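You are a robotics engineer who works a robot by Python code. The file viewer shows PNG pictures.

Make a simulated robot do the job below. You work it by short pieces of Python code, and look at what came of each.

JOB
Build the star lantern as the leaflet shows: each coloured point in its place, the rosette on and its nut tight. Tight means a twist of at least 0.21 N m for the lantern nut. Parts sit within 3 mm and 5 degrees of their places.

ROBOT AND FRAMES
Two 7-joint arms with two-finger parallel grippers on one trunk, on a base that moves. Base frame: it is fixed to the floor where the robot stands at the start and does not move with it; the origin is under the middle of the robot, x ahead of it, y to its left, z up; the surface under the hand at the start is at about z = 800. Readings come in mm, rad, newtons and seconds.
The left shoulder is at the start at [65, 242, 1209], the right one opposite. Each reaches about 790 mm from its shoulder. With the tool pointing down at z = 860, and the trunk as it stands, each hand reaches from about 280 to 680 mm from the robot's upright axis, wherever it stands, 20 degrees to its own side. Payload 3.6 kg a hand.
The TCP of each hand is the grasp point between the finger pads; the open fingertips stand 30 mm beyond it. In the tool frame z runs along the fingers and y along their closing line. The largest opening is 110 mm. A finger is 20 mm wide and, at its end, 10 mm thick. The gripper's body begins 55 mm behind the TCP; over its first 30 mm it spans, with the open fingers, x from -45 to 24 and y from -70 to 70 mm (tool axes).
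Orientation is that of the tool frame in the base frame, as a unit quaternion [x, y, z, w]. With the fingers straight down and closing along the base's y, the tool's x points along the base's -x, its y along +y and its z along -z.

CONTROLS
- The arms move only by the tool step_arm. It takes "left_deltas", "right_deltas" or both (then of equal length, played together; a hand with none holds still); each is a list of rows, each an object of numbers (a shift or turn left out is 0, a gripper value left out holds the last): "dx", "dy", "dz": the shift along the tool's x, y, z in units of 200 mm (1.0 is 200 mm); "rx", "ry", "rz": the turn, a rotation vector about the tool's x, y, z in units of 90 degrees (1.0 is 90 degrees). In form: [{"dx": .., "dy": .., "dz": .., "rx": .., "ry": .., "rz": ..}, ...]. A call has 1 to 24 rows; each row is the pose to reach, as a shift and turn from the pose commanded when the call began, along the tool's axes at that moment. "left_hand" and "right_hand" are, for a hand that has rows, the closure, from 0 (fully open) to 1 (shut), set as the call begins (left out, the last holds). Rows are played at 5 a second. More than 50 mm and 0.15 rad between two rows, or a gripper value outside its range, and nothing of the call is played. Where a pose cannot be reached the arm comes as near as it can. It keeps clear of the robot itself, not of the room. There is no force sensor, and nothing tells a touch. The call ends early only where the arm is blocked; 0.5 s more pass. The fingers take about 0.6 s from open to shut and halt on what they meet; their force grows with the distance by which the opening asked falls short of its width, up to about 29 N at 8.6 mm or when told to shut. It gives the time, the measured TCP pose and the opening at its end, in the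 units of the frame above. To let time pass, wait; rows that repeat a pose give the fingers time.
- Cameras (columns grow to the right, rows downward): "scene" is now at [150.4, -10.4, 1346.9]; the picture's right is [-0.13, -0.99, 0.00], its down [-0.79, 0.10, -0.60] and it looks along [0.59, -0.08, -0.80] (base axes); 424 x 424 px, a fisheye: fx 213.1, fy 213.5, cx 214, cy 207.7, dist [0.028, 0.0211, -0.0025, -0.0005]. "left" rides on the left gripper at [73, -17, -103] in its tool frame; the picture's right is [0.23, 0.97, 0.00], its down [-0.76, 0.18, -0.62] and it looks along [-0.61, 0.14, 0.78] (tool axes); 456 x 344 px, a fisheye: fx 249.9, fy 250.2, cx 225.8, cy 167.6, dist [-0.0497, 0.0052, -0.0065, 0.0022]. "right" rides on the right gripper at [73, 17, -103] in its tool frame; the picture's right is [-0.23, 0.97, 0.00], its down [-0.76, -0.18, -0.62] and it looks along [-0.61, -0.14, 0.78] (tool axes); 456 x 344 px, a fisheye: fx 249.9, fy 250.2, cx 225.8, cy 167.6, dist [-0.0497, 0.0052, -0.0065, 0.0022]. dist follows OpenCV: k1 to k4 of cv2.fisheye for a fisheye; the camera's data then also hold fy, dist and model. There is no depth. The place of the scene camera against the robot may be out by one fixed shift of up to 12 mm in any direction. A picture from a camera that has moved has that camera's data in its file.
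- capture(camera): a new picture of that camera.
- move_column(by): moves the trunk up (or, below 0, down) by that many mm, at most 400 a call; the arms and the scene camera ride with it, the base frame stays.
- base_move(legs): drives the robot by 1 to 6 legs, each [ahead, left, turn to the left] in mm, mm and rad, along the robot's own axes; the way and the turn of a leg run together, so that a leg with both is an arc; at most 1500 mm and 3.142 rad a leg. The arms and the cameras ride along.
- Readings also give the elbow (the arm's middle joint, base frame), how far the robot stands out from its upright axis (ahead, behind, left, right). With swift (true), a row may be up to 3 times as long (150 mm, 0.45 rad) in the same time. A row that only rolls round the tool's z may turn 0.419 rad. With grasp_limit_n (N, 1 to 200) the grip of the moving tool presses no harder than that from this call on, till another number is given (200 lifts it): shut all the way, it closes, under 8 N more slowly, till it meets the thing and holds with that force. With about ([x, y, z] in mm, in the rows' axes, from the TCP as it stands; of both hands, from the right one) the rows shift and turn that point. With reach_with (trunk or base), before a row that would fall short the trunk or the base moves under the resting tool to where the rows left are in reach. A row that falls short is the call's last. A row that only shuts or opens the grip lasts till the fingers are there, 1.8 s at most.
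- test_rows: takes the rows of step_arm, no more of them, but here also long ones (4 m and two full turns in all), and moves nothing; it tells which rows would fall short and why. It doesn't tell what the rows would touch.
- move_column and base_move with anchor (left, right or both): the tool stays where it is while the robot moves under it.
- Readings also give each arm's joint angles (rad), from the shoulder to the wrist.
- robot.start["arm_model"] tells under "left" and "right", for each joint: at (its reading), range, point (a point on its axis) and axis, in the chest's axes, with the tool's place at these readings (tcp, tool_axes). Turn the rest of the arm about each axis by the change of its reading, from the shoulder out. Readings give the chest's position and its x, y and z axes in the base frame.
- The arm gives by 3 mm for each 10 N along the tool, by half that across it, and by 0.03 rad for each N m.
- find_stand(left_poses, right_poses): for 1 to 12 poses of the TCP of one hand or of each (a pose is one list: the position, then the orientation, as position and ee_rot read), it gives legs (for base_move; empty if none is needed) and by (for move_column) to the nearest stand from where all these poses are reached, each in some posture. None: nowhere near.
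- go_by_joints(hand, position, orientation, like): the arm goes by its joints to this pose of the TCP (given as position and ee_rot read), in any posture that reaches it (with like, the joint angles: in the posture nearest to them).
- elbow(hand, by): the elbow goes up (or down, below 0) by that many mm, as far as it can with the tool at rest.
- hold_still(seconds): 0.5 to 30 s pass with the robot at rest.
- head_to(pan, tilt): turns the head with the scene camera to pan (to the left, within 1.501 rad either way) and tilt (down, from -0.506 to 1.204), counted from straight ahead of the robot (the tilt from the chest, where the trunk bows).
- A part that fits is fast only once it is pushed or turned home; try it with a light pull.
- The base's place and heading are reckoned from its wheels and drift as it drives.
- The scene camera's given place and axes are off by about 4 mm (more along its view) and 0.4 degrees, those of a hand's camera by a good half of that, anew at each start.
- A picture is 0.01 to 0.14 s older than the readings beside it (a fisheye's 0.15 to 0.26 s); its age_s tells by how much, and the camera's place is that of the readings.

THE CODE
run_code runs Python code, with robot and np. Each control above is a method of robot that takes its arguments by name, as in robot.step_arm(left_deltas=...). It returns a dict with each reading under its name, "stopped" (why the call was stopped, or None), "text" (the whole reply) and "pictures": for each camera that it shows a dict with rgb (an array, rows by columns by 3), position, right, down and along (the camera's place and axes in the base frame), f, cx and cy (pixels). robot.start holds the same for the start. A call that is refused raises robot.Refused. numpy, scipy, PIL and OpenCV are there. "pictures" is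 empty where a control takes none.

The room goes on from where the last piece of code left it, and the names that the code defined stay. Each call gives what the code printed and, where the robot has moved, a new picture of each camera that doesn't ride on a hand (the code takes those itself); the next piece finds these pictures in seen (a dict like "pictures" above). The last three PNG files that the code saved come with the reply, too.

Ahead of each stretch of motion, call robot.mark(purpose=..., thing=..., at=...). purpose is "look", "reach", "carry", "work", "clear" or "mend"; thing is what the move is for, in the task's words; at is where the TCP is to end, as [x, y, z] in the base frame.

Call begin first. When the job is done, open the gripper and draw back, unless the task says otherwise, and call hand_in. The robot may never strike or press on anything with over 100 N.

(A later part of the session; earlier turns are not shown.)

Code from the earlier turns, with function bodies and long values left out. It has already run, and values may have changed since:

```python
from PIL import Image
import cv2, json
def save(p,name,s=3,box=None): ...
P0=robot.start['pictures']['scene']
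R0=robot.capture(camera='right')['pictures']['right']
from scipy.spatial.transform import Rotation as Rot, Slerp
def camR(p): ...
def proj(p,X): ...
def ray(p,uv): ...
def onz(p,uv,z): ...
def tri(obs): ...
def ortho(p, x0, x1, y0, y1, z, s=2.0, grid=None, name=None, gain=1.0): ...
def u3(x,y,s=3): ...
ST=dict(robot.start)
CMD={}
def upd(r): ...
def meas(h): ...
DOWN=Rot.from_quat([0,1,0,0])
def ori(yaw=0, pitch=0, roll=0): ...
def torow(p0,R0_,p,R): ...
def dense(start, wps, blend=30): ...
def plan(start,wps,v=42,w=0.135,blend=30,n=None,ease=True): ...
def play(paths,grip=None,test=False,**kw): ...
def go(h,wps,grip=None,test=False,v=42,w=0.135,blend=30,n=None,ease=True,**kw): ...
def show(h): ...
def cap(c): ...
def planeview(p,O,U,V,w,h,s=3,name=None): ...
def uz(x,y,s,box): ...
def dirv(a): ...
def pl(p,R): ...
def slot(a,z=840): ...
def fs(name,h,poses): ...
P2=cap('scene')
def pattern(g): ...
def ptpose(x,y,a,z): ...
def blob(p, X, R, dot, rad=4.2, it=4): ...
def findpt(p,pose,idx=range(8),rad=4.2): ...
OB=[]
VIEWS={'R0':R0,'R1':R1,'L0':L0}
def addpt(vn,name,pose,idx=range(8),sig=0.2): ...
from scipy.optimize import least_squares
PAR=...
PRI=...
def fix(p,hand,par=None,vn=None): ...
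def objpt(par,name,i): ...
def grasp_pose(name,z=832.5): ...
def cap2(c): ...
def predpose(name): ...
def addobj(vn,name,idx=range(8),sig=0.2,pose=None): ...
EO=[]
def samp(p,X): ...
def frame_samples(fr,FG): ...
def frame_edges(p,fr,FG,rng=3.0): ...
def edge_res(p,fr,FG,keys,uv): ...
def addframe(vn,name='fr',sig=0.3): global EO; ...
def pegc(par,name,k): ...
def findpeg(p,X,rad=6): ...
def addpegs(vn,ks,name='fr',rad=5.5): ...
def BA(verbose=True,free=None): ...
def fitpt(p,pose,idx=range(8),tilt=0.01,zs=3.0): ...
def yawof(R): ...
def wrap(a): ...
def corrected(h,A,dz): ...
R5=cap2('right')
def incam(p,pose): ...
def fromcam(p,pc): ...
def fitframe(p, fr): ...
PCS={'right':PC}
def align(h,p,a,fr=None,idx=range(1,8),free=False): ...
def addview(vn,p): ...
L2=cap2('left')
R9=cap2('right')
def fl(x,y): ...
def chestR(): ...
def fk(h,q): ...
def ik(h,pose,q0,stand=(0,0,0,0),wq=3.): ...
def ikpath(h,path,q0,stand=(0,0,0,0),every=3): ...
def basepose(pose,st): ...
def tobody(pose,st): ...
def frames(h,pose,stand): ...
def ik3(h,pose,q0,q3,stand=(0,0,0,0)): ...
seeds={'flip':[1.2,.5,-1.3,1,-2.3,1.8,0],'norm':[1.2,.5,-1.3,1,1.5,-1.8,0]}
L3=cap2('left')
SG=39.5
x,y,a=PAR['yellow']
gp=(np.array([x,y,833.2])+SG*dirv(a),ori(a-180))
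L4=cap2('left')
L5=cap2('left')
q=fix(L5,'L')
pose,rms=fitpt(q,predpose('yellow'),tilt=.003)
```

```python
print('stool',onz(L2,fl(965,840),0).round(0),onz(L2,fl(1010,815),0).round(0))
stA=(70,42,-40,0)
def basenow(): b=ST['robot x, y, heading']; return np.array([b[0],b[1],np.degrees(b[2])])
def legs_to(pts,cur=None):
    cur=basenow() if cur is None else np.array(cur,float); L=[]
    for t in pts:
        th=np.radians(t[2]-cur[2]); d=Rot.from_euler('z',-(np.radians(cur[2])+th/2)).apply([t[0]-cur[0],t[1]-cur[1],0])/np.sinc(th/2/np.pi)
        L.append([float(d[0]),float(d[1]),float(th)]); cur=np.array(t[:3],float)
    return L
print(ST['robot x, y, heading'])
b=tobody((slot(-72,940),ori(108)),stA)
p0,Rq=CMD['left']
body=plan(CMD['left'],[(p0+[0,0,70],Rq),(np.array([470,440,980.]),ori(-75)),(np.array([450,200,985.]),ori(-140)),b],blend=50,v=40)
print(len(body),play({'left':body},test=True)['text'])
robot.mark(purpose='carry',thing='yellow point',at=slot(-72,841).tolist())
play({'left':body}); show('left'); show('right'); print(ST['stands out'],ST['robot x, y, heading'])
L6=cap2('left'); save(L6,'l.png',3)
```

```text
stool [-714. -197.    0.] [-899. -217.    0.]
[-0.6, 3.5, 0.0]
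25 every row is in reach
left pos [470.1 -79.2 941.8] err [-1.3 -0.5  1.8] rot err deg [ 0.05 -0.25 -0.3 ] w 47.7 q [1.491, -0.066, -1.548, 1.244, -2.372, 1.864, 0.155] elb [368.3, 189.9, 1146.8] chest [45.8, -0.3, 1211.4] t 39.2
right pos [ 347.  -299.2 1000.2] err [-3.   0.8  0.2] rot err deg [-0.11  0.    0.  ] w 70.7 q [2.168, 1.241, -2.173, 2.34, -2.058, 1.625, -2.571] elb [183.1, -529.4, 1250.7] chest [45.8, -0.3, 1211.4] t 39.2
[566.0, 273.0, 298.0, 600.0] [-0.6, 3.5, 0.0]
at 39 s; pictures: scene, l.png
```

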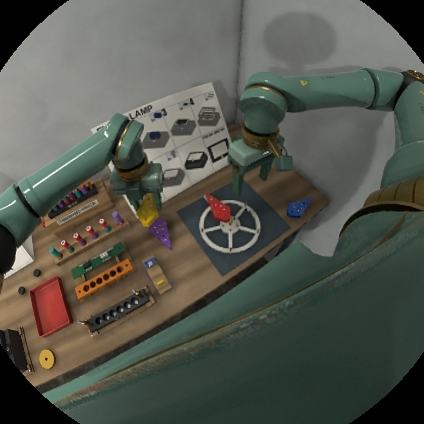

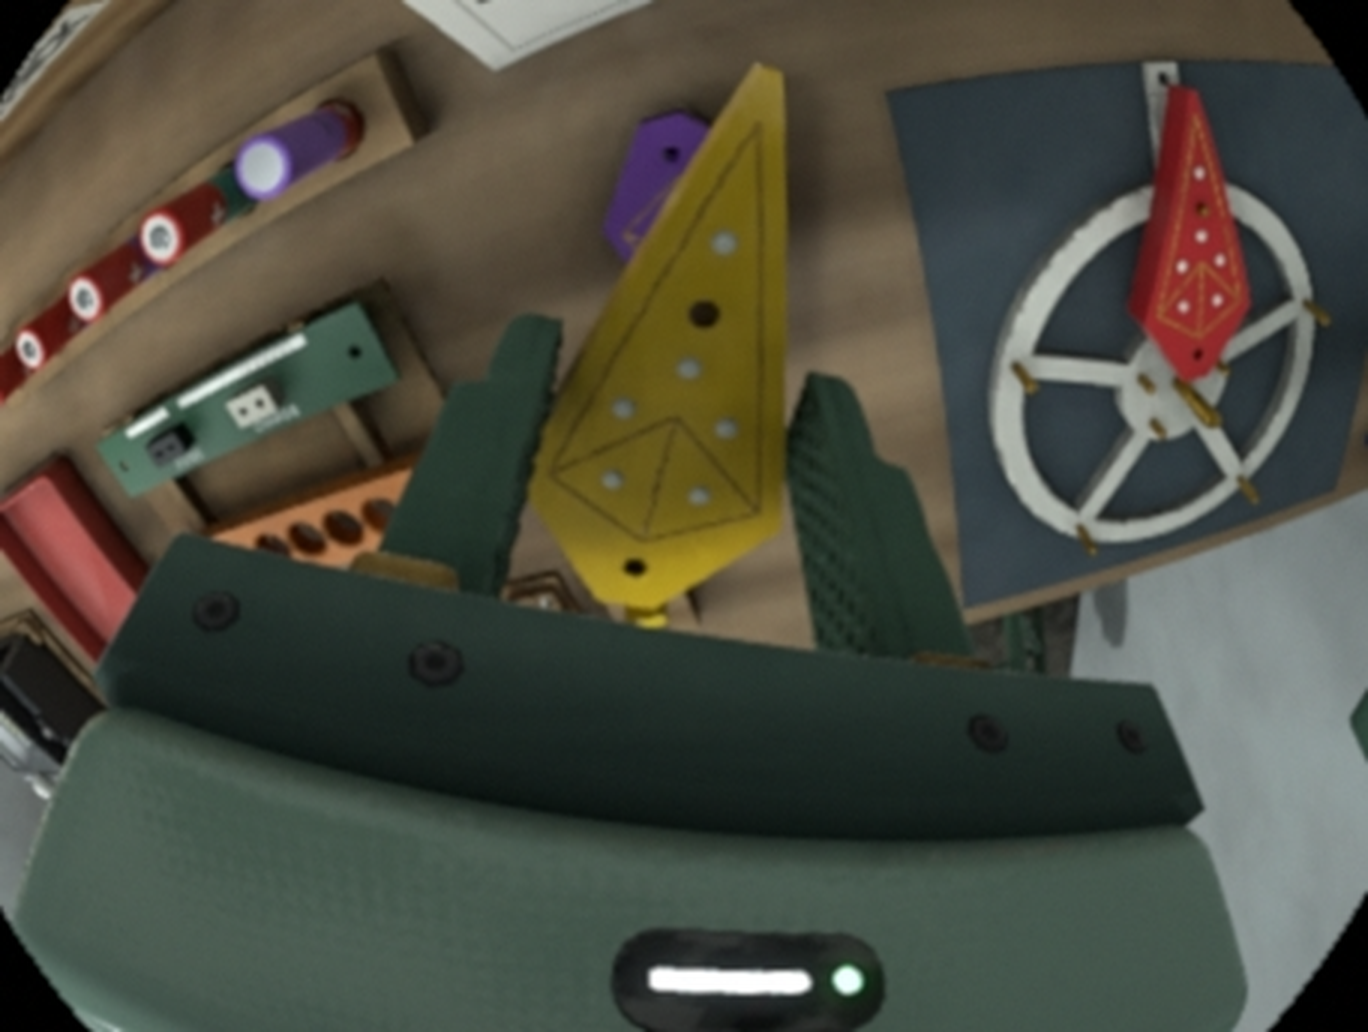

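```python
addview('L6',L6); addframe('L6'); BA(False); addframe('L6'); BA(False); G=PAR['G'].copy(); print(PAR['heL'],PAR['vL6'],PAR['fr'],PAR['FG'])
q=fix(L5,'L'); q['dotch']=2; pose,rms=fitpt(q,predpose('yellow'),tilt=.003); PCS['left']=incam(q,pose); print(pose[0],np.degrees(pose[1].apply([0,0,1])[:2]))
def drive(pts,**kw):
    b0=basenow(); L=legs_to(pts); print('legs',np.round(L,3))
    r=upd(robot.base_move(legs=L,**kw)); b1=basenow(); print('base',b1.round(2),ST['stands out'])
    for h in CMD: CMD[h]=basepose(tobody(CMD[h],(*b0,0)),(*b1,0))
    return r
r=drive([(70-.6,42+3.5,-40)]); show('left'); show('right')
L7=cap2('left'); save(L7,'l.png',3)
```

```text
L6 94 edges rms 1.0
L6 115 edges rms 0.27
[-2.43953738e+00 -3.28588747e+00  6.82736601e-01 -5.26212619e-03
  2.53924515e-03 -8.79423408e-03] [-0.21596201  0.18550445 -0.06470153 -0.00185401  0.00143114 -0.00280071] [ 362.57038779 -262.720386     -0.6205047 ] [810.32441605  89.70915614  78.10538107  29.88793286   4.95353247
  22.03343005   5.33741342]
[523.84819074 524.15223615 815.74899202] [-0.08806458  0.12052538]
legs [[52.473 64.715 -0.698]]
base [ 74.6   39.7  -40.16] [566.0, 324.0, 299.0, 600.0]
left pos [ 380.  -321.7  942. ] err [-2.3  5.8  2. ] rot err deg [-0.25  0.04 -0.27] w 47.7 q [1.491, -0.065, -1.548, 1.248, -2.374, 1.864, 0.159] elb [473.3, -50.5, 1149.7] chest [107.1, 12.4, 1210.9] t 41.5
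right pos [ 143.7 -410.2 1000. ] err [-3.1  8.2  0. ] rot err deg [-0.25 -0.03 -0.08] w 70.7 q [2.168, 1.241, -2.173, 2.342, -2.058, 1.623, -2.571] elb [-132.2, -480.8, 1253.2] chest [107.1, 12.4, 1210.9] t 41.5
at 42 s; pictures: scene, l.png
```

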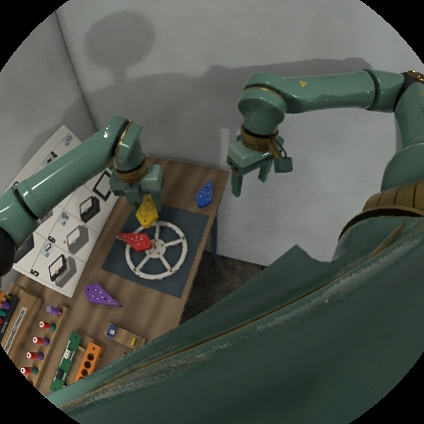

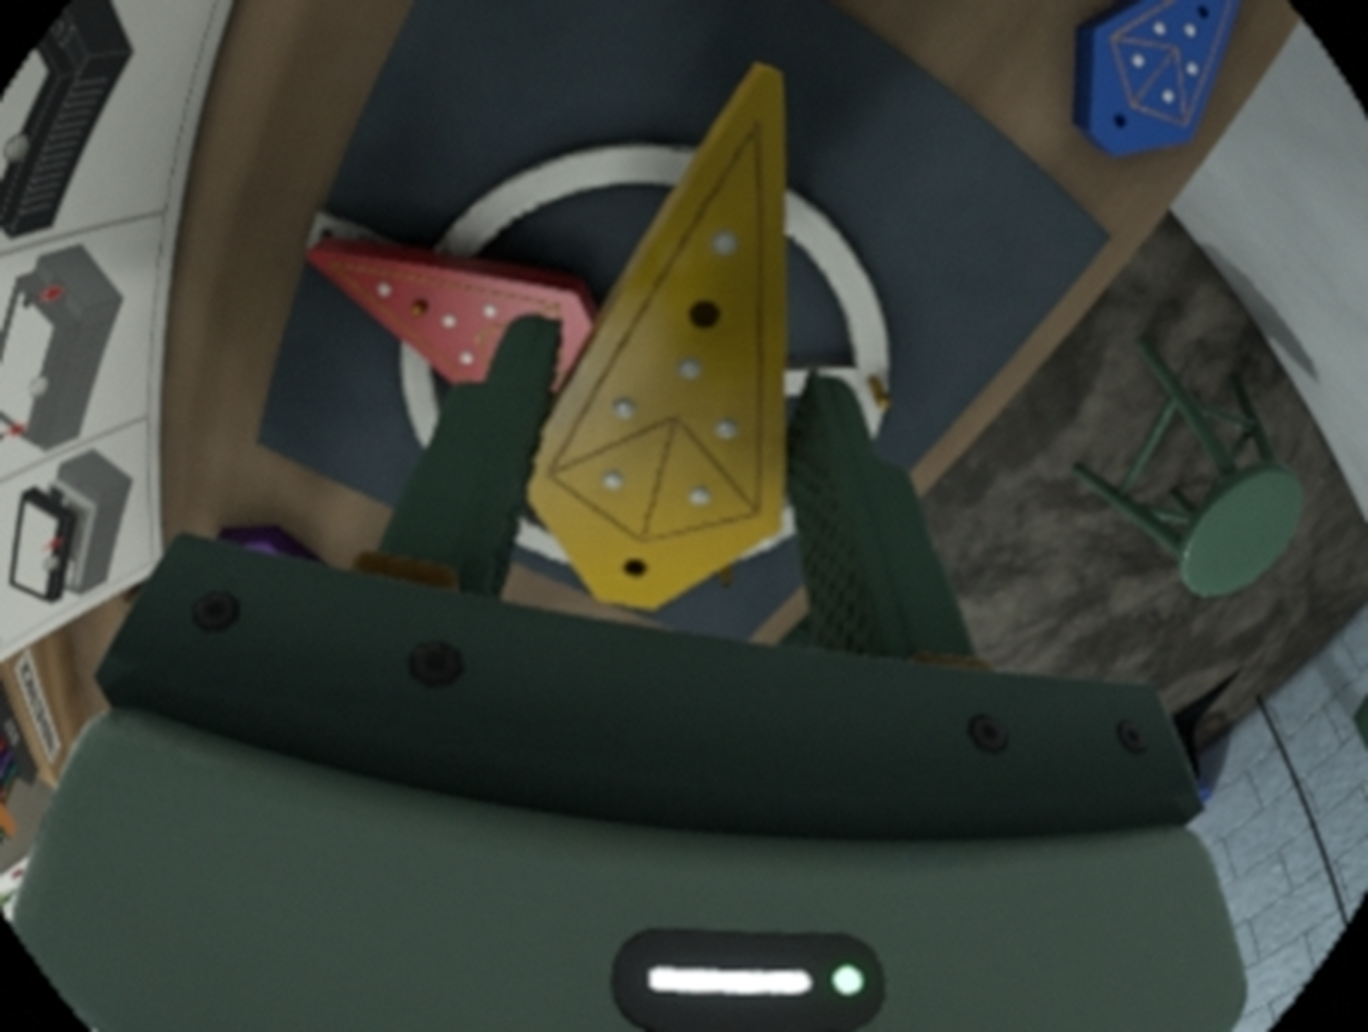

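```python
CMD['left']=(meas('left')[0]+[1.3,-.4,-2],CMD['left'][1]); CMD['right']=(meas('right')[0]+[1.8,-2.5,0],CMD['right'][1])
PAR['th']=np.array([14.]); PRI['th']=(np.array([14.]),np.array([1.]))
def topz(par,name): return par['FG'][0]+par['th'][0] if name.endswith('P') else par['zt'][0]
def objpt(par,name,i):
    x,y,a=par[name]; return np.array([x,y,topz(par,name)])+Rot.from_euler('z',a,degrees=True).apply(pattern(par['G'])[i])
def predpose(name): return ptpose(*PAR[name],topz(PAR,name))
def addobj(vn,name,idx=range(8),sig=0.2,pose=None,ch=None):
    p=fix(VIEWS[vn],vn[0],vn=vn); p['dotch']=ch; pose=pose or predpose(name); o=findpt(p,pose,idx)
    for i,(uv,pk,d) in o.items(): OB.append((vn,name,i,uv,sig if i>=2 else sig*1.5))
    print(vn,name,[(i,(onz(p,uv,pose[0][2])-pose[0]-pose[1].apply(pattern(G)[i]))[:2].round(1).tolist(),int(pk)) for i,(uv,pk,d) in o.items()])
PAR['redP']=np.array([383.5,-262.7,0.])
addobj('R9','redP',range(2,8),ch=1); addobj('L6','redP',range(2,8),ch=1); addobj('L6','purple',[0])
for k in PRI:
    if k[0]=='v': PRI[k]=(np.zeros(6),np.r_[[.7]*3,[.002]*3])
BA(False); addframe('L6',sig=0.5); BA()
q=fix(L6,'L',vn='L6'); e=[x for x in EO if x[0]=='L6'][0]; rr=edge_res(q,PAR['fr'],PAR['FG'],e[2],e[3])
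for k in sorted(set(e[2]),key=str): print(k,np.round([r for kk,r in zip(e[2],rr) if kk==k],1))
ortho(q,260,500,-370,-150,PAR['FG'][0],5,10,'o.png')
```

```text
R9 redP [(2, [1.3, -0.5], 114), (3, [1.0, -0.5], 111), (4, [1.2, -0.7], 105), (5, [1.1, -0.9], 110), (6, [1.0, -1.1], 106), (7, [1.2, -1.3], 111)]
L6 redP [(2, [0.8, -1.0], 103), (3, [0.4, -1.0], 103), (4, [0.8, -1.2], 114), (5, [0.4, -1.2], 100), (6, [0.7, -1.4], 111), (7, [0.6, -1.8], 98)]
L6 purple [(0, [0.7, -0.9], 38)]
L6 119 edges rms 0.16
{'R1red': 0.13, 'R0red': 0.08, 'R0purple': 0.12, 'L0purple': 0.12, 'R1blue': 0.11, 'R0blue': 0.11, 'R3red2': 0.15, 'R3blue': 0.1, 'R4purple': 0.07, 'L3yellow': 0.06, 'R9purple': 0.1, 'R9blue': 0.07, 'R5purple': 0.09, 'R9redP': 0.07, 'L6redP': 0.03, 'L6purple': 0.37, 'R0fr': 0.13, 'R1fr': 0.12, 'R4fr': 0.08, 'R9fr': 0.13, 'R5fr': 0.09, 'L6fr': 0.17, 'R4peg4': 0.12, 'R0peg0': 0.03, 'R0peg1': 0.04, 'R0peg2': 0.04, 'R0peg3': 0.08, 'R0peg4': 0.05}
heR [ 0.42  4.6   0.08  0.47 -5.07  5.95] +- [0.48 0.95 1.06 1.27 1.61 1.81]
heL [-2.53 -2.4   0.98 -3.26  2.44 -7.49] +- [0.84 1.07 1.12 2.15 2.03 3.  ]
G [61.83 22.87  9.   39.85  9.97 50.85 75.87  0.16] +- [0.19 0.11 0.05 0.14 0.05 0.16 0.19 0.12]
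zt [815.11] +- [1.39]
red [ 432.84 -489.84 -131.44] +- [0.54 0.54 0.21]
purple [498.71 -82.96 178.33] +- [0.64 0.66 0.18]
blue [ 282.86 -446.23  -91.58] +- [0.51 0.49 0.23]
vR0 [-0.12  0.47  0.36 -1.84 -0.03  0.52] +- 
vR1 [-0.06  0.23 -0.05 -0.14  0.17 -0.2 ] +- 
vL0 [-0.12 -0.27 -0.16  0.26 -1.27  1.32] +- 
vR3 [ 0.09 -0.36  0.31  0.8  -0.17 -0.28] +- 
red2 [ 432.21 -490.36 -131.58] +- [0.59 0.56 0.21]
vR4 [-0.33  0.26  0.36  0.14 -2.84  3.94] +- 
fr [ 362.46 -262.75   -0.57] +- [0.39 0.38 0.12]
FG [810.36  89.66  78.11  29.87   4.96  22.02   5.3 ] +- [1.38 0.18 0.16 0.07 0.04 0.15 0.39]
vL3 [ 0.   -0.36  0.46  0.63  0.08  0.06] +- 
yellow [525.41 524.02 136.83] +- [1.1  1.15 0.25]
vR9 [ 0.69 -0.48 -0.23  0.19  0.58  0.66] +- 
vR5 [-0.12  0.39 -0.84  0.93  0.04 -1.77] +- 
vL6 [-0.26  0.25 -0.09 -2.55  2.51 -6.44] +- 
th [14.34] +- [0.21]
redP [ 384.2  -262.95   -0.8 ] +- [0.42 0.43 0.26]
('rh', 2) [-0.2  0.   0.1  0.1 -0.1]
('rh', 3) [0.2 0.1 0.1 0. ]
('ri', 0) [-0.2  0.   0.  -0.1  0.  -0.2  0.   0.   0.1 -0.  -0.  -0.1 -0.  -0.1
 -0. ]
('ri', 1) [ 0.2  0.2  0.1  0.1  0.  -0.  -0.  -0.2 -0.2 -0.3]
('ri', 4) [-0.7]
('ro', 1) [ 0.2  0.2  0.6  0.3  0.5  0.5  0.1 -0.1]
('ro', 2) [-0.1 -0.1 -0.1  0.1 -0.2 -0.1 -0.1 -0.  -0.1 -0.2 -0.   0.  -0.1 -0.
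  0.   0. ]
('ro', 3) [-0.  -0.1  0.1 -0.1  0.1  0.   0.   0.  -0.2 -0.1 -0.2  0.1  0.2 -0.3
  0.3 -0.3]
('ro', 4) [ 0.1  0.1 -0.1  0.2 -0.  -0.   0.1  0.3  0.1  0.   0.   0.1  0.2]
('sp', 1, 1) [ 0.3  0.3  0.1 -0.2 -0.1 -0.  -0.1 -0.1 -0.1]
('sp', 2, 1) [-0.1 -0.1 -0.1 -0.2  0.   0.  -0.   0.1  0. ]
('sp', 3, 1) [0.2 0.1 0.2 0.2 0.1]
('sp', 4, -1) [-0.   0.2  0.1  0.2  0.1  0.2  0.2  0.1]
at 42 s; pictures: o.png
```

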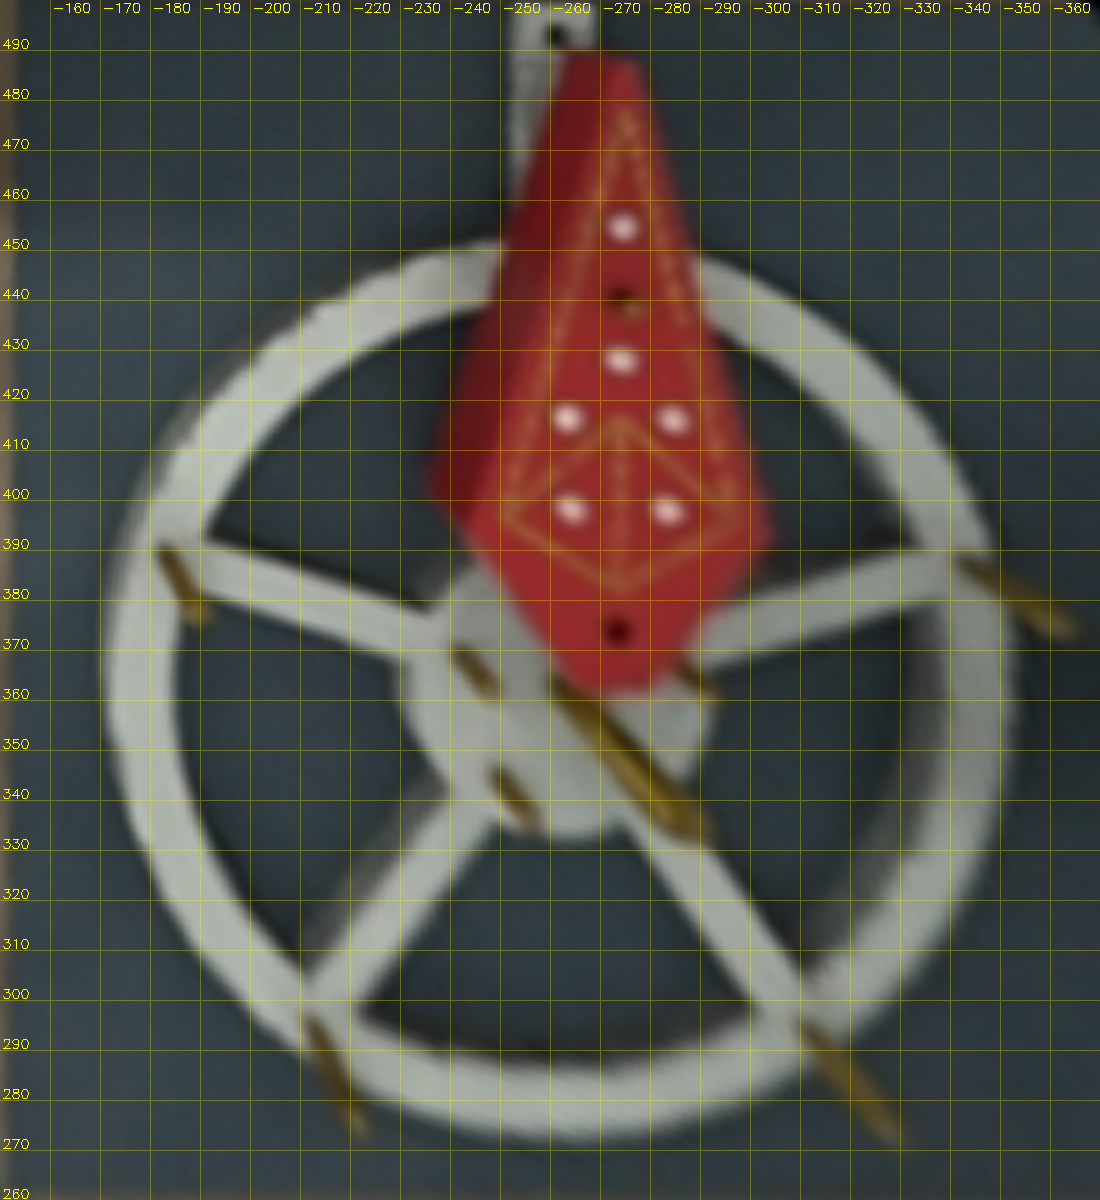

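```python
PRI['vL6']=(np.zeros(6),np.r_[[4]*3,[.015]*3]); BA(False); G=PAR['G'].copy()
for k in('heR','heL','vL6','fr','FG','th','zt','redP','blue','purple'): print(k,PAR[k].round(4))
q=fix(L5,'L'); q['dotch']=2; pose,rms=fitpt(q,predpose('yellow'),tilt=.003); PCS['left']=incam(q,pose)
CH={'red':1,'yel':2,'gre':0,'pur':1,'blu':0}
def movecam(p,x):
    q=dict(p); T=Rot.from_rotvec(x[3:6]); q['position']=np.array(p['position'])+x[:3]
    for k in('right','down','along'): q[k]=T.apply(p[k])
    return q
WOFF={'left':np.zeros(6),'right':np.zeros(6)}
def locate(p,h,objs,x0=None,edges=True,verbose=False):
    p=fix(p,h[0].upper()); x=WOFF[h].copy() if x0 is None else np.array(x0,float); xs=x.copy(); xs[2:5]=0
    for it in range(4):
        q=movecam(p,x); e=frame_edges(q,PAR['fr'],PAR['FG']) if edges else []; ks=[k for k,_ in e]; euv=np.array([u for _,u in e]); X=[];UV=[];nm=[]
        for name,idx in objs.items():
            q['dotch']=CH[name[:3]]
            for i in idx:
                Xi=objpt(PAR,name,i); uv,pk,d=blob(q,Xi,predpose(name)[1],i>=2)
                if uv is not None and pk>18 and 3.4<d<6.3 and 2<uv[0]<453 and 2<uv[1]<341: X.append(Xi);UV.append(uv);nm.append((name,i))
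        X=np.array(X).reshape(-1,3);UV=np.array(UV).reshape(-1,2)
        def f(x):
            q=movecam(p,x); return np.r_[edge_res(q,PAR['fr'],PAR['FG'],ks,euv)/.25 if e else [],((proj(q,X)-UV)/.2).ravel(),(x-xs)/[6,6,1.5,.003,.003,.02]]
        r=least_squares(f,x,loss='soft_l1',f_scale=1.5); x=r.x
    sd=np.sqrt(np.diag(np.linalg.inv(r.jac.T@r.jac))); n=len(e)
    info='edges %d rms %.2f dots %d rms %.2f cam %s %s sd %s'%(n,r.fun[:n].std()*.25 if n else 0,len(X),r.fun[n:-6].std()*.2 if len(X) else 0,x[:3].round(1),(x[3:]*1e3).round(1),np.r_[sd[:3],sd[3:]*1e3].round(1))
    if verbose: print(list(zip(nm,(r.fun[n:-6].reshape(-1,2)*.2).round(1).tolist())))
    WOFF[h]=x.copy()
    return movecam(p,x),info
def align(h,p,a,objs,col,idx=range(2,8),free=False,x0=None,verbose=False):
    q,info=locate(p,h,objs,x0,verbose=verbose); f=PAR['fr']; q['dotch']=CH[col]
    pose0=fromcam(q,PCS[h]); pose=pose0
    for it in range(2):
        o=findpt(q,pose,idx); I=list(o); uv=np.array([o[i][0] for i in I]); s=np.array([.2 if i>=2 else .3 for i in I])
        def mk(x): return pose0[0]+x[:3],Rot.from_rotvec(x[3:])*pose0[1]
        def fn(x):
            P_,R_=mk(x); return np.r_[((proj(q,P_+R_.apply(pattern(G)[I]))-uv)/s[:,None]).ravel(),x[3:5]/(.03 if free else .001),x[2]/(3 if free else .05)]
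        r=least_squares(fn,np.zeros(6),loss='soft_l1',f_scale=2); pose=mk(r.x)
    L=G[0]; mid=pose[0]+pose[1].apply([L/2,0,-12]); want=np.array([f[0],f[1],0])+(PAR['FG'][5]+L/2)*dirv(f[2]+a)
    d=want-mid; d[2]=0; da=wrap(f[2]+a-yawof(pose[1])); nz=pose[1].apply([0,0,1]); top=(pose[0]+pose[1].apply([L/2,0,0]))[2]; gap=top-PAR['th'][0]-PAR['FG'][0]
    print(info); print('slip',r.x[:3].round(2),np.degrees(r.x[3:]).round(2),'rms %.2f'%(np.sqrt((r.fun[:-3]**2).mean())*.2),'tilt',np.degrees(nz[:2]).round(2),'| shift',d[:2].round(2),'turn %.2f'%da,'gap %.1f'%gap)
    return dict(d=d,da=da,mid=mid,pose=pose,top=top,gap=gap,q=q,off=WOFF[h].copy())
def corrected(h,A,dz):
    p,R=CMD[h]; Z=Rot.from_euler('z',A['da'],degrees=True); m=A['mid']-A['off'][:3]
    d=Rot.from_euler('z',-A['off'][5]).apply(A['d'])
    return (m+Z.apply(p-m)+d+[0,0,dz],Z*R)
q=fix(L7,'L')
for nm,i,uv in[('redP',7,u3(384,289)),('redP',6,u3(449,321)),('blue',0,u3(1120,120)),('blue',1,u3(1203,11))]:
    X=objpt(PAR,nm,i); print(nm,i,(X-onz(q,uv,X[2])).round(1))
```

```text
heR [ 2.0030e-01  3.4081e+00 -3.3760e-01  5.0000e-04 -4.0000e-04 -1.0000e-04]
heL [-9.3860e-01 -1.7040e+00  1.5515e+00  6.0000e-04 -1.2000e-03 -2.0000e-04]
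vL6 [-2.8444  1.4359  1.4928 -0.0071  0.0122 -0.0211]
fr [ 3.615273e+02 -2.625644e+02 -8.490000e-02]
FG [809.9703  89.6635  78.1199  29.8667   4.957   22.0208   5.3058]
th [14.2751]
zt [814.7082]
redP [ 3.833166e+02 -2.625767e+02 -2.867000e-01]
blue [ 283.4379 -446.7441  -91.1097]
purple [496.247  -81.6706 178.7641]
redP 7 [-1.1  1.2  0. ]
redP 6 [-1.   0.8  0. ]
blue 0 [-0.1  0.3  0. ]
blue 1 [0.2 0.6 0. ]
at 42 s; pictures: none, as the robot has not moved
```

```python
print(ST['t'],L7['age_s'])
objsY={'redP':[4,5,6,7],'blue':[0,1,2,3,4,5,6]}
A=align('left',L7,-72,objsY,'yel',x0=[-.5,.7,0,0,0,0],verbose=True)
upd(robot.hold_still(seconds=0.5)); L8=cap('left'); print(ST['t'],L8['age_s'],L8['position']-L7['position'])
A=align('left',L8,-72,objsY,'yel',verbose=True)
print(np.abs(L8['rgb'].astype(float)-L7['rgb']).mean())
```

```text
41.5 0.218
[(('redP', 4), [0.0, 0.1]), (('redP', 5), [-0.0, -0.0]), (('redP', 6), [-0.1, -0.0]), (('redP', 7), [-0.1, 0.2]), (('blue', 0), [0.1, 0.0]), (('blue', 1), [0.0, 0.1]), (('blue', 2), [-0.1, -0.0]), (('blue', 3), [0.0, 0.0]), (('blue', 4), [-0.0, 0.0]), (('blue', 5), [0.0, -0.1]), (('blue', 6), [0.0, -0.0])]
edges 43 rms 0.22 dots 11 rms 0.06 cam [-1.   0.2 -0. ] [ 1.6 -2.1  4.8] sd [0.5 0.3 0.2 0.9 1.9 0.5]
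slip [-0.12  0.55  0.01] [ 0.   -0.01  0.02] rms 0.21 tilt [-0.01 -0.18] | shift [-0.28 -1.78] turn 0.16 gap 97.8
42.0 0.229 [ 0.  -0.2 -0.1]
[(('redP', 4), [-0.1, 0.0]), (('redP', 5), [-0.2, 0.0]), (('redP', 6), [-0.1, 0.1]), (('redP', 7), [-0.2, 0.2]), (('blue', 0), [0.0, 0.1]), (('blue', 1), [-0.0, 0.2]), (('blue', 2), [0.0, -0.0]), (('blue', 3), [0.0, 0.1]), (('blue', 4), [-0.0, -0.1]), (('blue', 5), [-0.1, 0.0]), (('blue', 6), [-0.0, -0.1])]
edges 43 rms 0.22 dots 11 rms 0.10 cam [-0.1  1.5  0.2] [ 0.4 -0.1  5.4] sd [0.5 0.3 0.2 1.  1.8 0.5]
slip [-0.12  0.55  0.02] [ 0.   -0.01  0.01] rms 0.22 tilt [ 0.11 -0.16] | shift [-0.86 -2.76] turn 0.09 gap 97.9
5.593531126750986
at 42 s; pictures: scene
```

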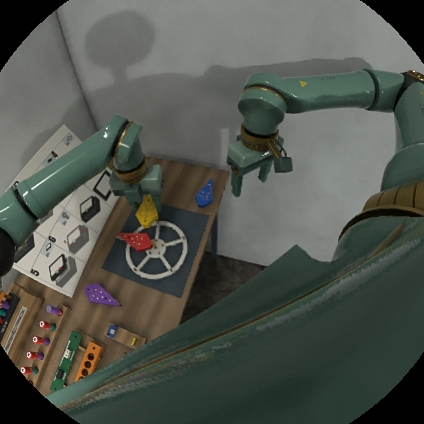

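```python
def go(h,wps,grip=None,test=False,v=42,w=0.135,blend=30,n=None,ease=True,settle=0,**kw):
    p=plan(CMD[h],wps,v,w,blend,n,ease); p=p+[p[-1]]*settle
    return play({h:p},None if grip is None else {h:grip},test,**kw)
cap2=cap
t=corrected('left',A,21.5-A['gap']); print(t[0])
go('left',[t],v=25,settle=2); show('left')
L9=cap('left'); save(L9,'l.png',3)
A=align('left',L9,-72,{'redP':[4,5,6,7]},'yel',verbose=True)
```

```text
[ 380.44346911 -324.84619518  863.56165727]
left pos [ 380.5 -325.9  865.3] err [ 0.1 -1.1  1.7] rot err deg [-0.25  0.04 -0.36] w 47.7 q [1.353, -0.106, -1.599, 1.112, -2.412, 1.716, 0.159] elb [457.9, -51.7, 1108.1] chest [106.7, 11.9, 1210.9] t 43.5
[(('redP', 4), [1.0, 0.4]), (('redP', 5), [0.1, 0.1]), (('redP', 6), [-0.3, -0.1]), (('redP', 7), [-0.0, -0.1])]
edges 31 rms 0.21 dots 4 rms 0.37 cam [-0.7  2.4 -0.3] [ 2.7 -1.4  8.2] sd [0.6 0.4 0.4 2.8 2.4 2.2]
slip [-0.11  0.53  0.02] [ 0.   -0.01 -0.04] rms 0.23 tilt [-0.07 -0.23] | shift [-0.52  0.1 ] turn 0.04 gap 22.3
at 44 s; pictures: scene, l.png
```

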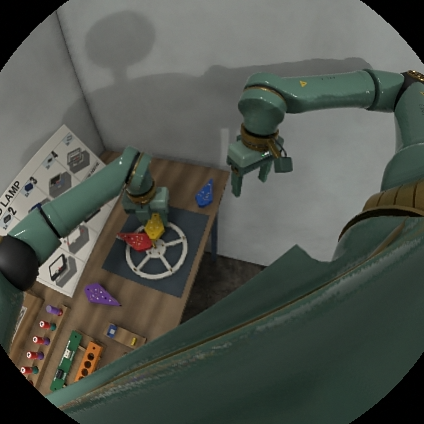

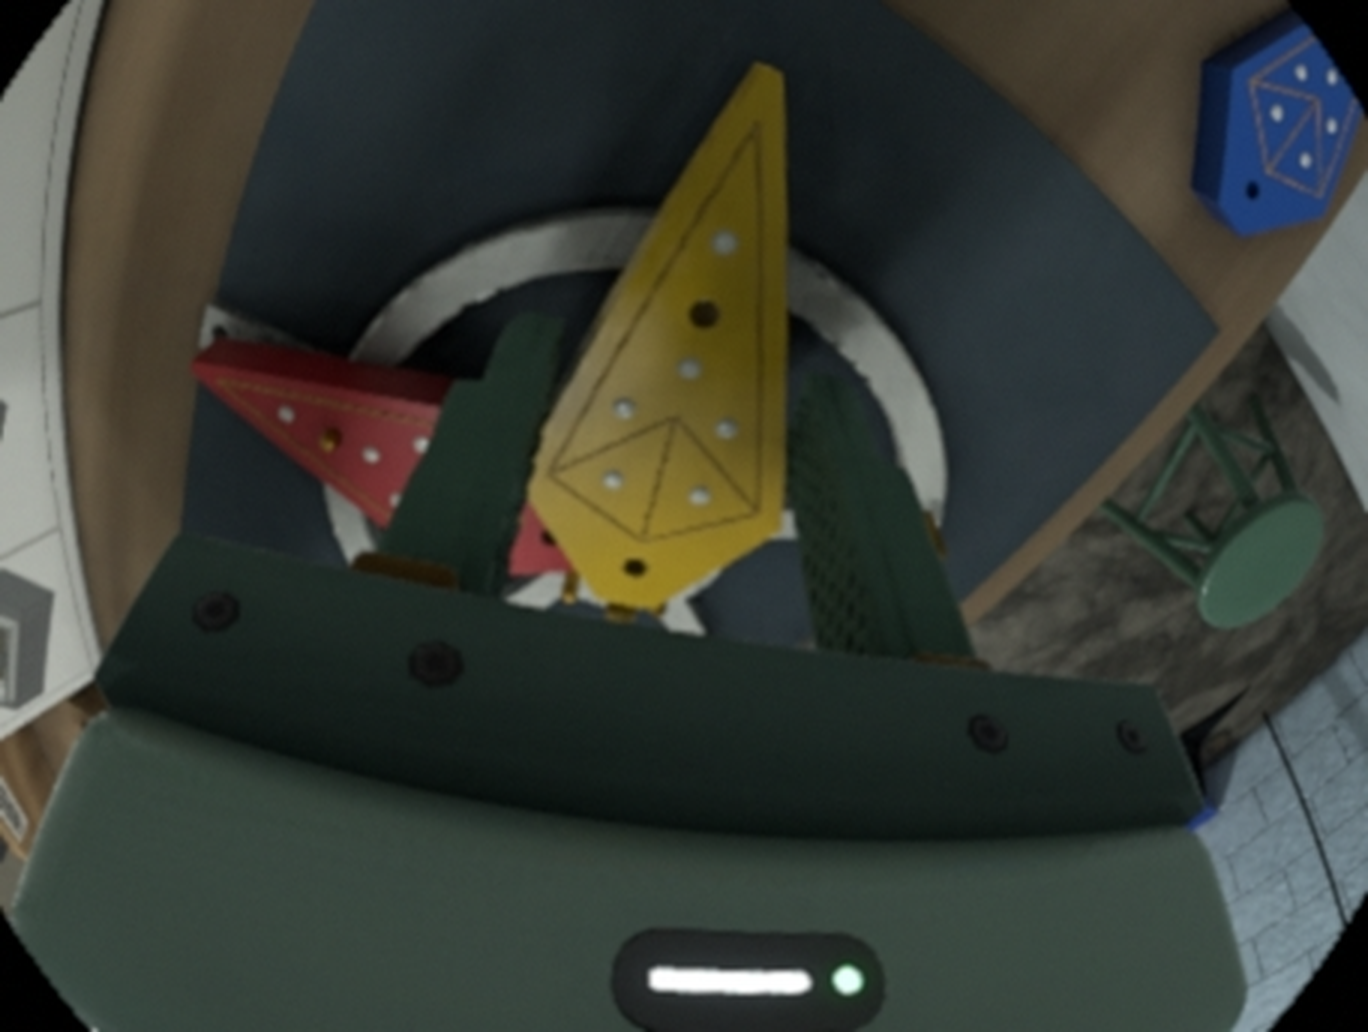

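```python
objsY={'redP':[6,7],'blue':[0,2,3,4,5]}
A=align('left',L9,-72,objsY,'yel',verbose=True)
if np.abs(A['d']).max()<1.2 and abs(A['da'])<.6:
    t1=corrected('left',A,-3); t2=corrected('left',A,-A['gap']-0.2)
    go('left',[t1,t2],v=5,blend=0,settle=2); show('left')
    L10=cap('left'); save(L10,'l.png',3)
    A=align('left',L10,-72,{'redP':[6,7],'blue':[0,2,3]},'yel',free=True)
```

```text
[(('redP', 6), [-0.2, 0.1]), (('redP', 7), [0.0, 0.1]), (('blue', 0), [0.0, 0.2]), (('blue', 2), [0.1, -0.0]), (('blue', 3), [-0.1, 0.0]), (('blue', 4), [-0.0, 0.0]), (('blue', 5), [-0.1, -0.1])]
edges 32 rms 0.22 dots 7 rms 0.09 cam [-0.8  2.6  0. ] [ 0.7 -1.3  6.4] sd [0.3 0.3 0.2 1.4 1.9 0.6]
slip [-0.11  0.53  0.02] [ 0.   -0.01 -0.04] rms 0.23 tilt [-0.07 -0.11] | shift [-0.53  0.08] turn 0.14 gap 22.4
left pos [ 379.6 -325.4  843.3] err [-0.3 -0.6  2.3] rot err deg [-0.25  0.04 -0.5 ] w 47.6 q [1.312, -0.126, -1.611, 1.056, -2.419, 1.669, 0.154] elb [449.7, -53.0, 1095.6] chest [106.6, 12.0, 1210.9] t 45.2
edges 17 rms 0.14 dots 5 rms 0.08 cam [ 0.6  4.5 -0.2] [-3.5  1.1  9.1] sd [0.3 0.3 0.2 1.3 1.7 0.8]
slip [0.14 0.13 0.76] [ 0.14 -1.24 -0.05] rms 0.12 tilt [-1.05 -0.16] | shift [-0.46 -0.22] turn -0.01 gap 1.1
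at 45 s; pictures: scene, l.png
```

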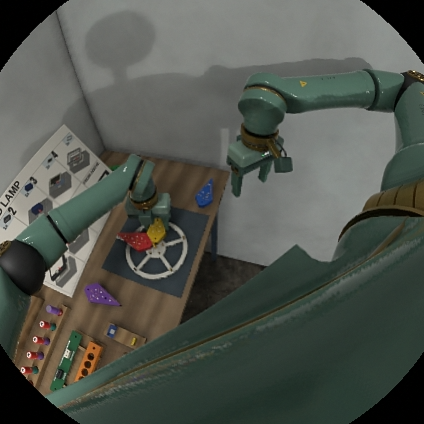

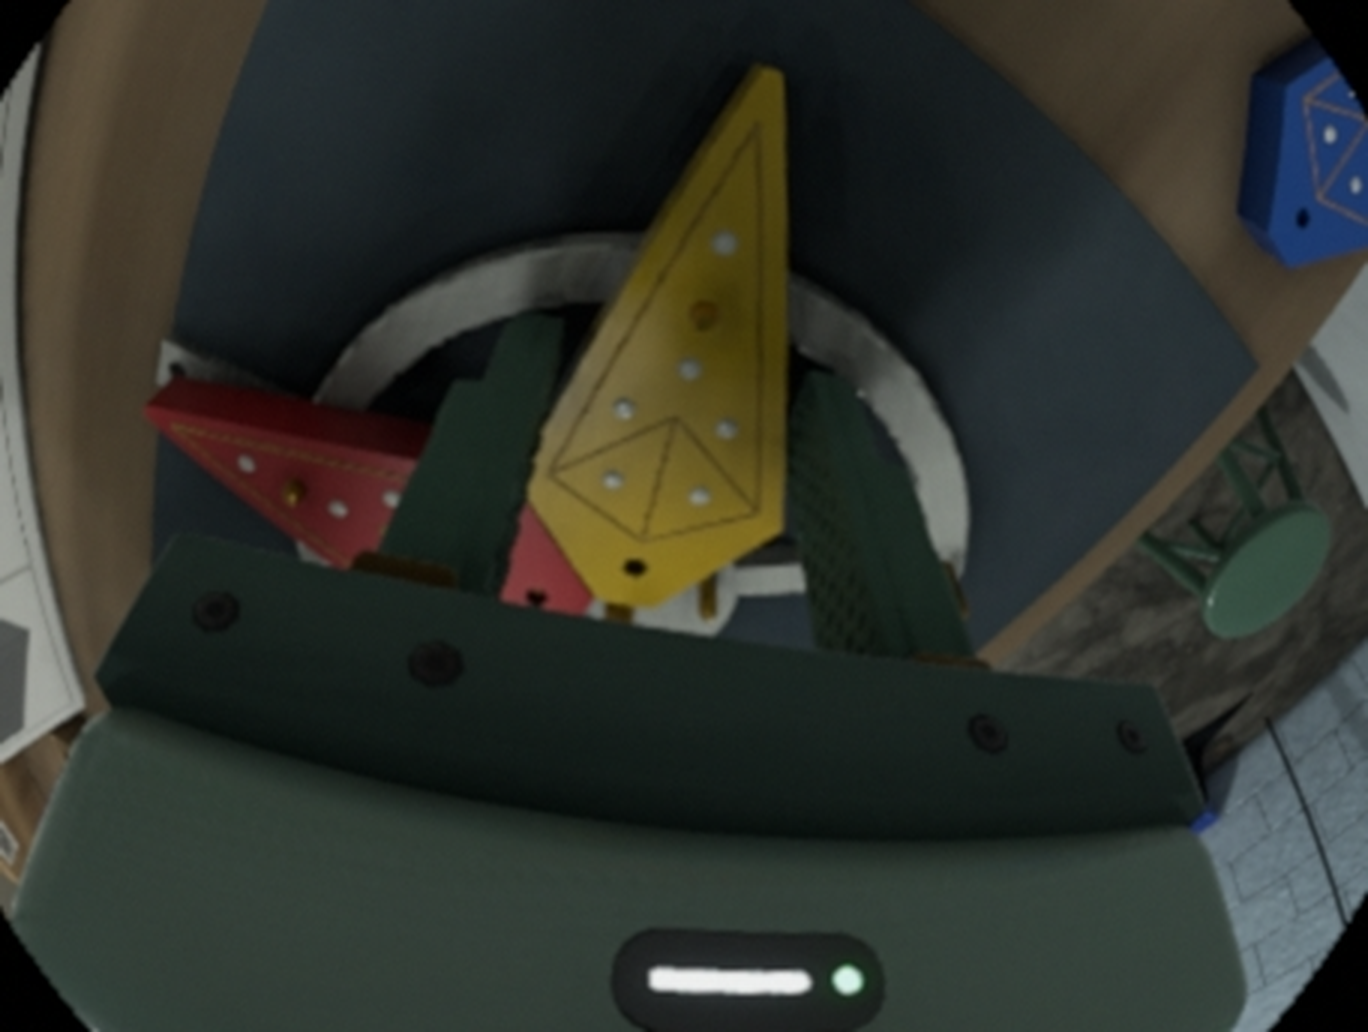

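```python
robot.mark(purpose='clear',thing='yellow point',at=(CMD['left'][0]+[0,0,70]).tolist())
go('left',[CMD['left']],grip=0.38,n=1)
L11=cap('left'); A=align('left',L11,-72,{'redP':[6,7],'blue':[0,2,3]},'yel',free=True)
P3=cap('scene')
for n,p,uv in[('rail -y',R0,u3(215,660)),('rail +y',R0,u3(1170,508)),('rail2 -y',R0,u3(162,782)),('rail2 +y',R0,u3(1255,642)),('body -y',R0,u3(115,965)),('body +y',R0,u3(1343,875))]:
    tp,tR=np.array(robot.start['right_position']),Rot.from_quat(robot.start['right_ee_rot']); q=fix(p,'R')
    o=tR.inv().apply(q['position']-tp); d=tR.inv().apply(ray(q,uv)); print(n,[(o+d*(x-o[0])/d[0]).round(0) for x in(18,24)])
def toolview(p,pose,x,name):
    return planeview(p,pose[0]+pose[1].apply([x,110,-240]),pose[1].apply([0,-1,0]),pose[1].apply([0,0,1]),220,290,3,name)
Ps=dict(P0); Ps['position']=P0['position']+np.array([-13,-5,0])
im=toolview(Ps,(tp,tR),20,None)
for v in range(-100,101,20): cv2.line(im,((110-v)*3,0),((110-v)*3,870),(255,255,0),1); cv2.putText(im,str(v),((110-v)*3,12),0,.4,(255,0,0))
for v in range(-220,41,20): cv2.line(im,(0,(v+240)*3),(660,(v+240)*3),(255,255,0),1); cv2.putText(im,str(v),(0,(v+240)*3),0,.4,(255,0,0))
Image.fromarray(im).save('o.png')
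save(P3,'s.png',8,(110,60,320,240)); save(P2,'s2.png',8,(190,70,340,200))
```

```text
edges 20 rms 0.12 dots 4 rms 0.07 cam [ 0.4  5.  -0.8] [-2.4  1.6 12.8] sd [0.3 0.3 0.2 1.2 1.6 0.8]
slip [ 0.58 -0.36  1.26] [ 0.01 -0.67 -0.52] rms 0.08 tilt [-0.42 -0.05] | shift [-0.28  0.22] turn -0.09 gap 0.7
rail -y [array([ 18., -60., -53.]), array([ 24., -51., -59.])]
rail +y [array([ 18.,  59., -53.]), array([ 24.,  54., -59.])]
rail2 -y [array([ 18., -60., -73.]), array([ 24., -51., -77.])]
rail2 +y [array([ 18.,  59., -73.]), array([ 24.,  54., -76.])]
body -y [array([ 18., -58., -99.]), array([ 24., -49., -99.])]
body +y [array([ 18.,  57., -98.]), array([ 24.,  53., -99.])]
at 46 s; pictures: scene, o.png, s.png, s2.png
```

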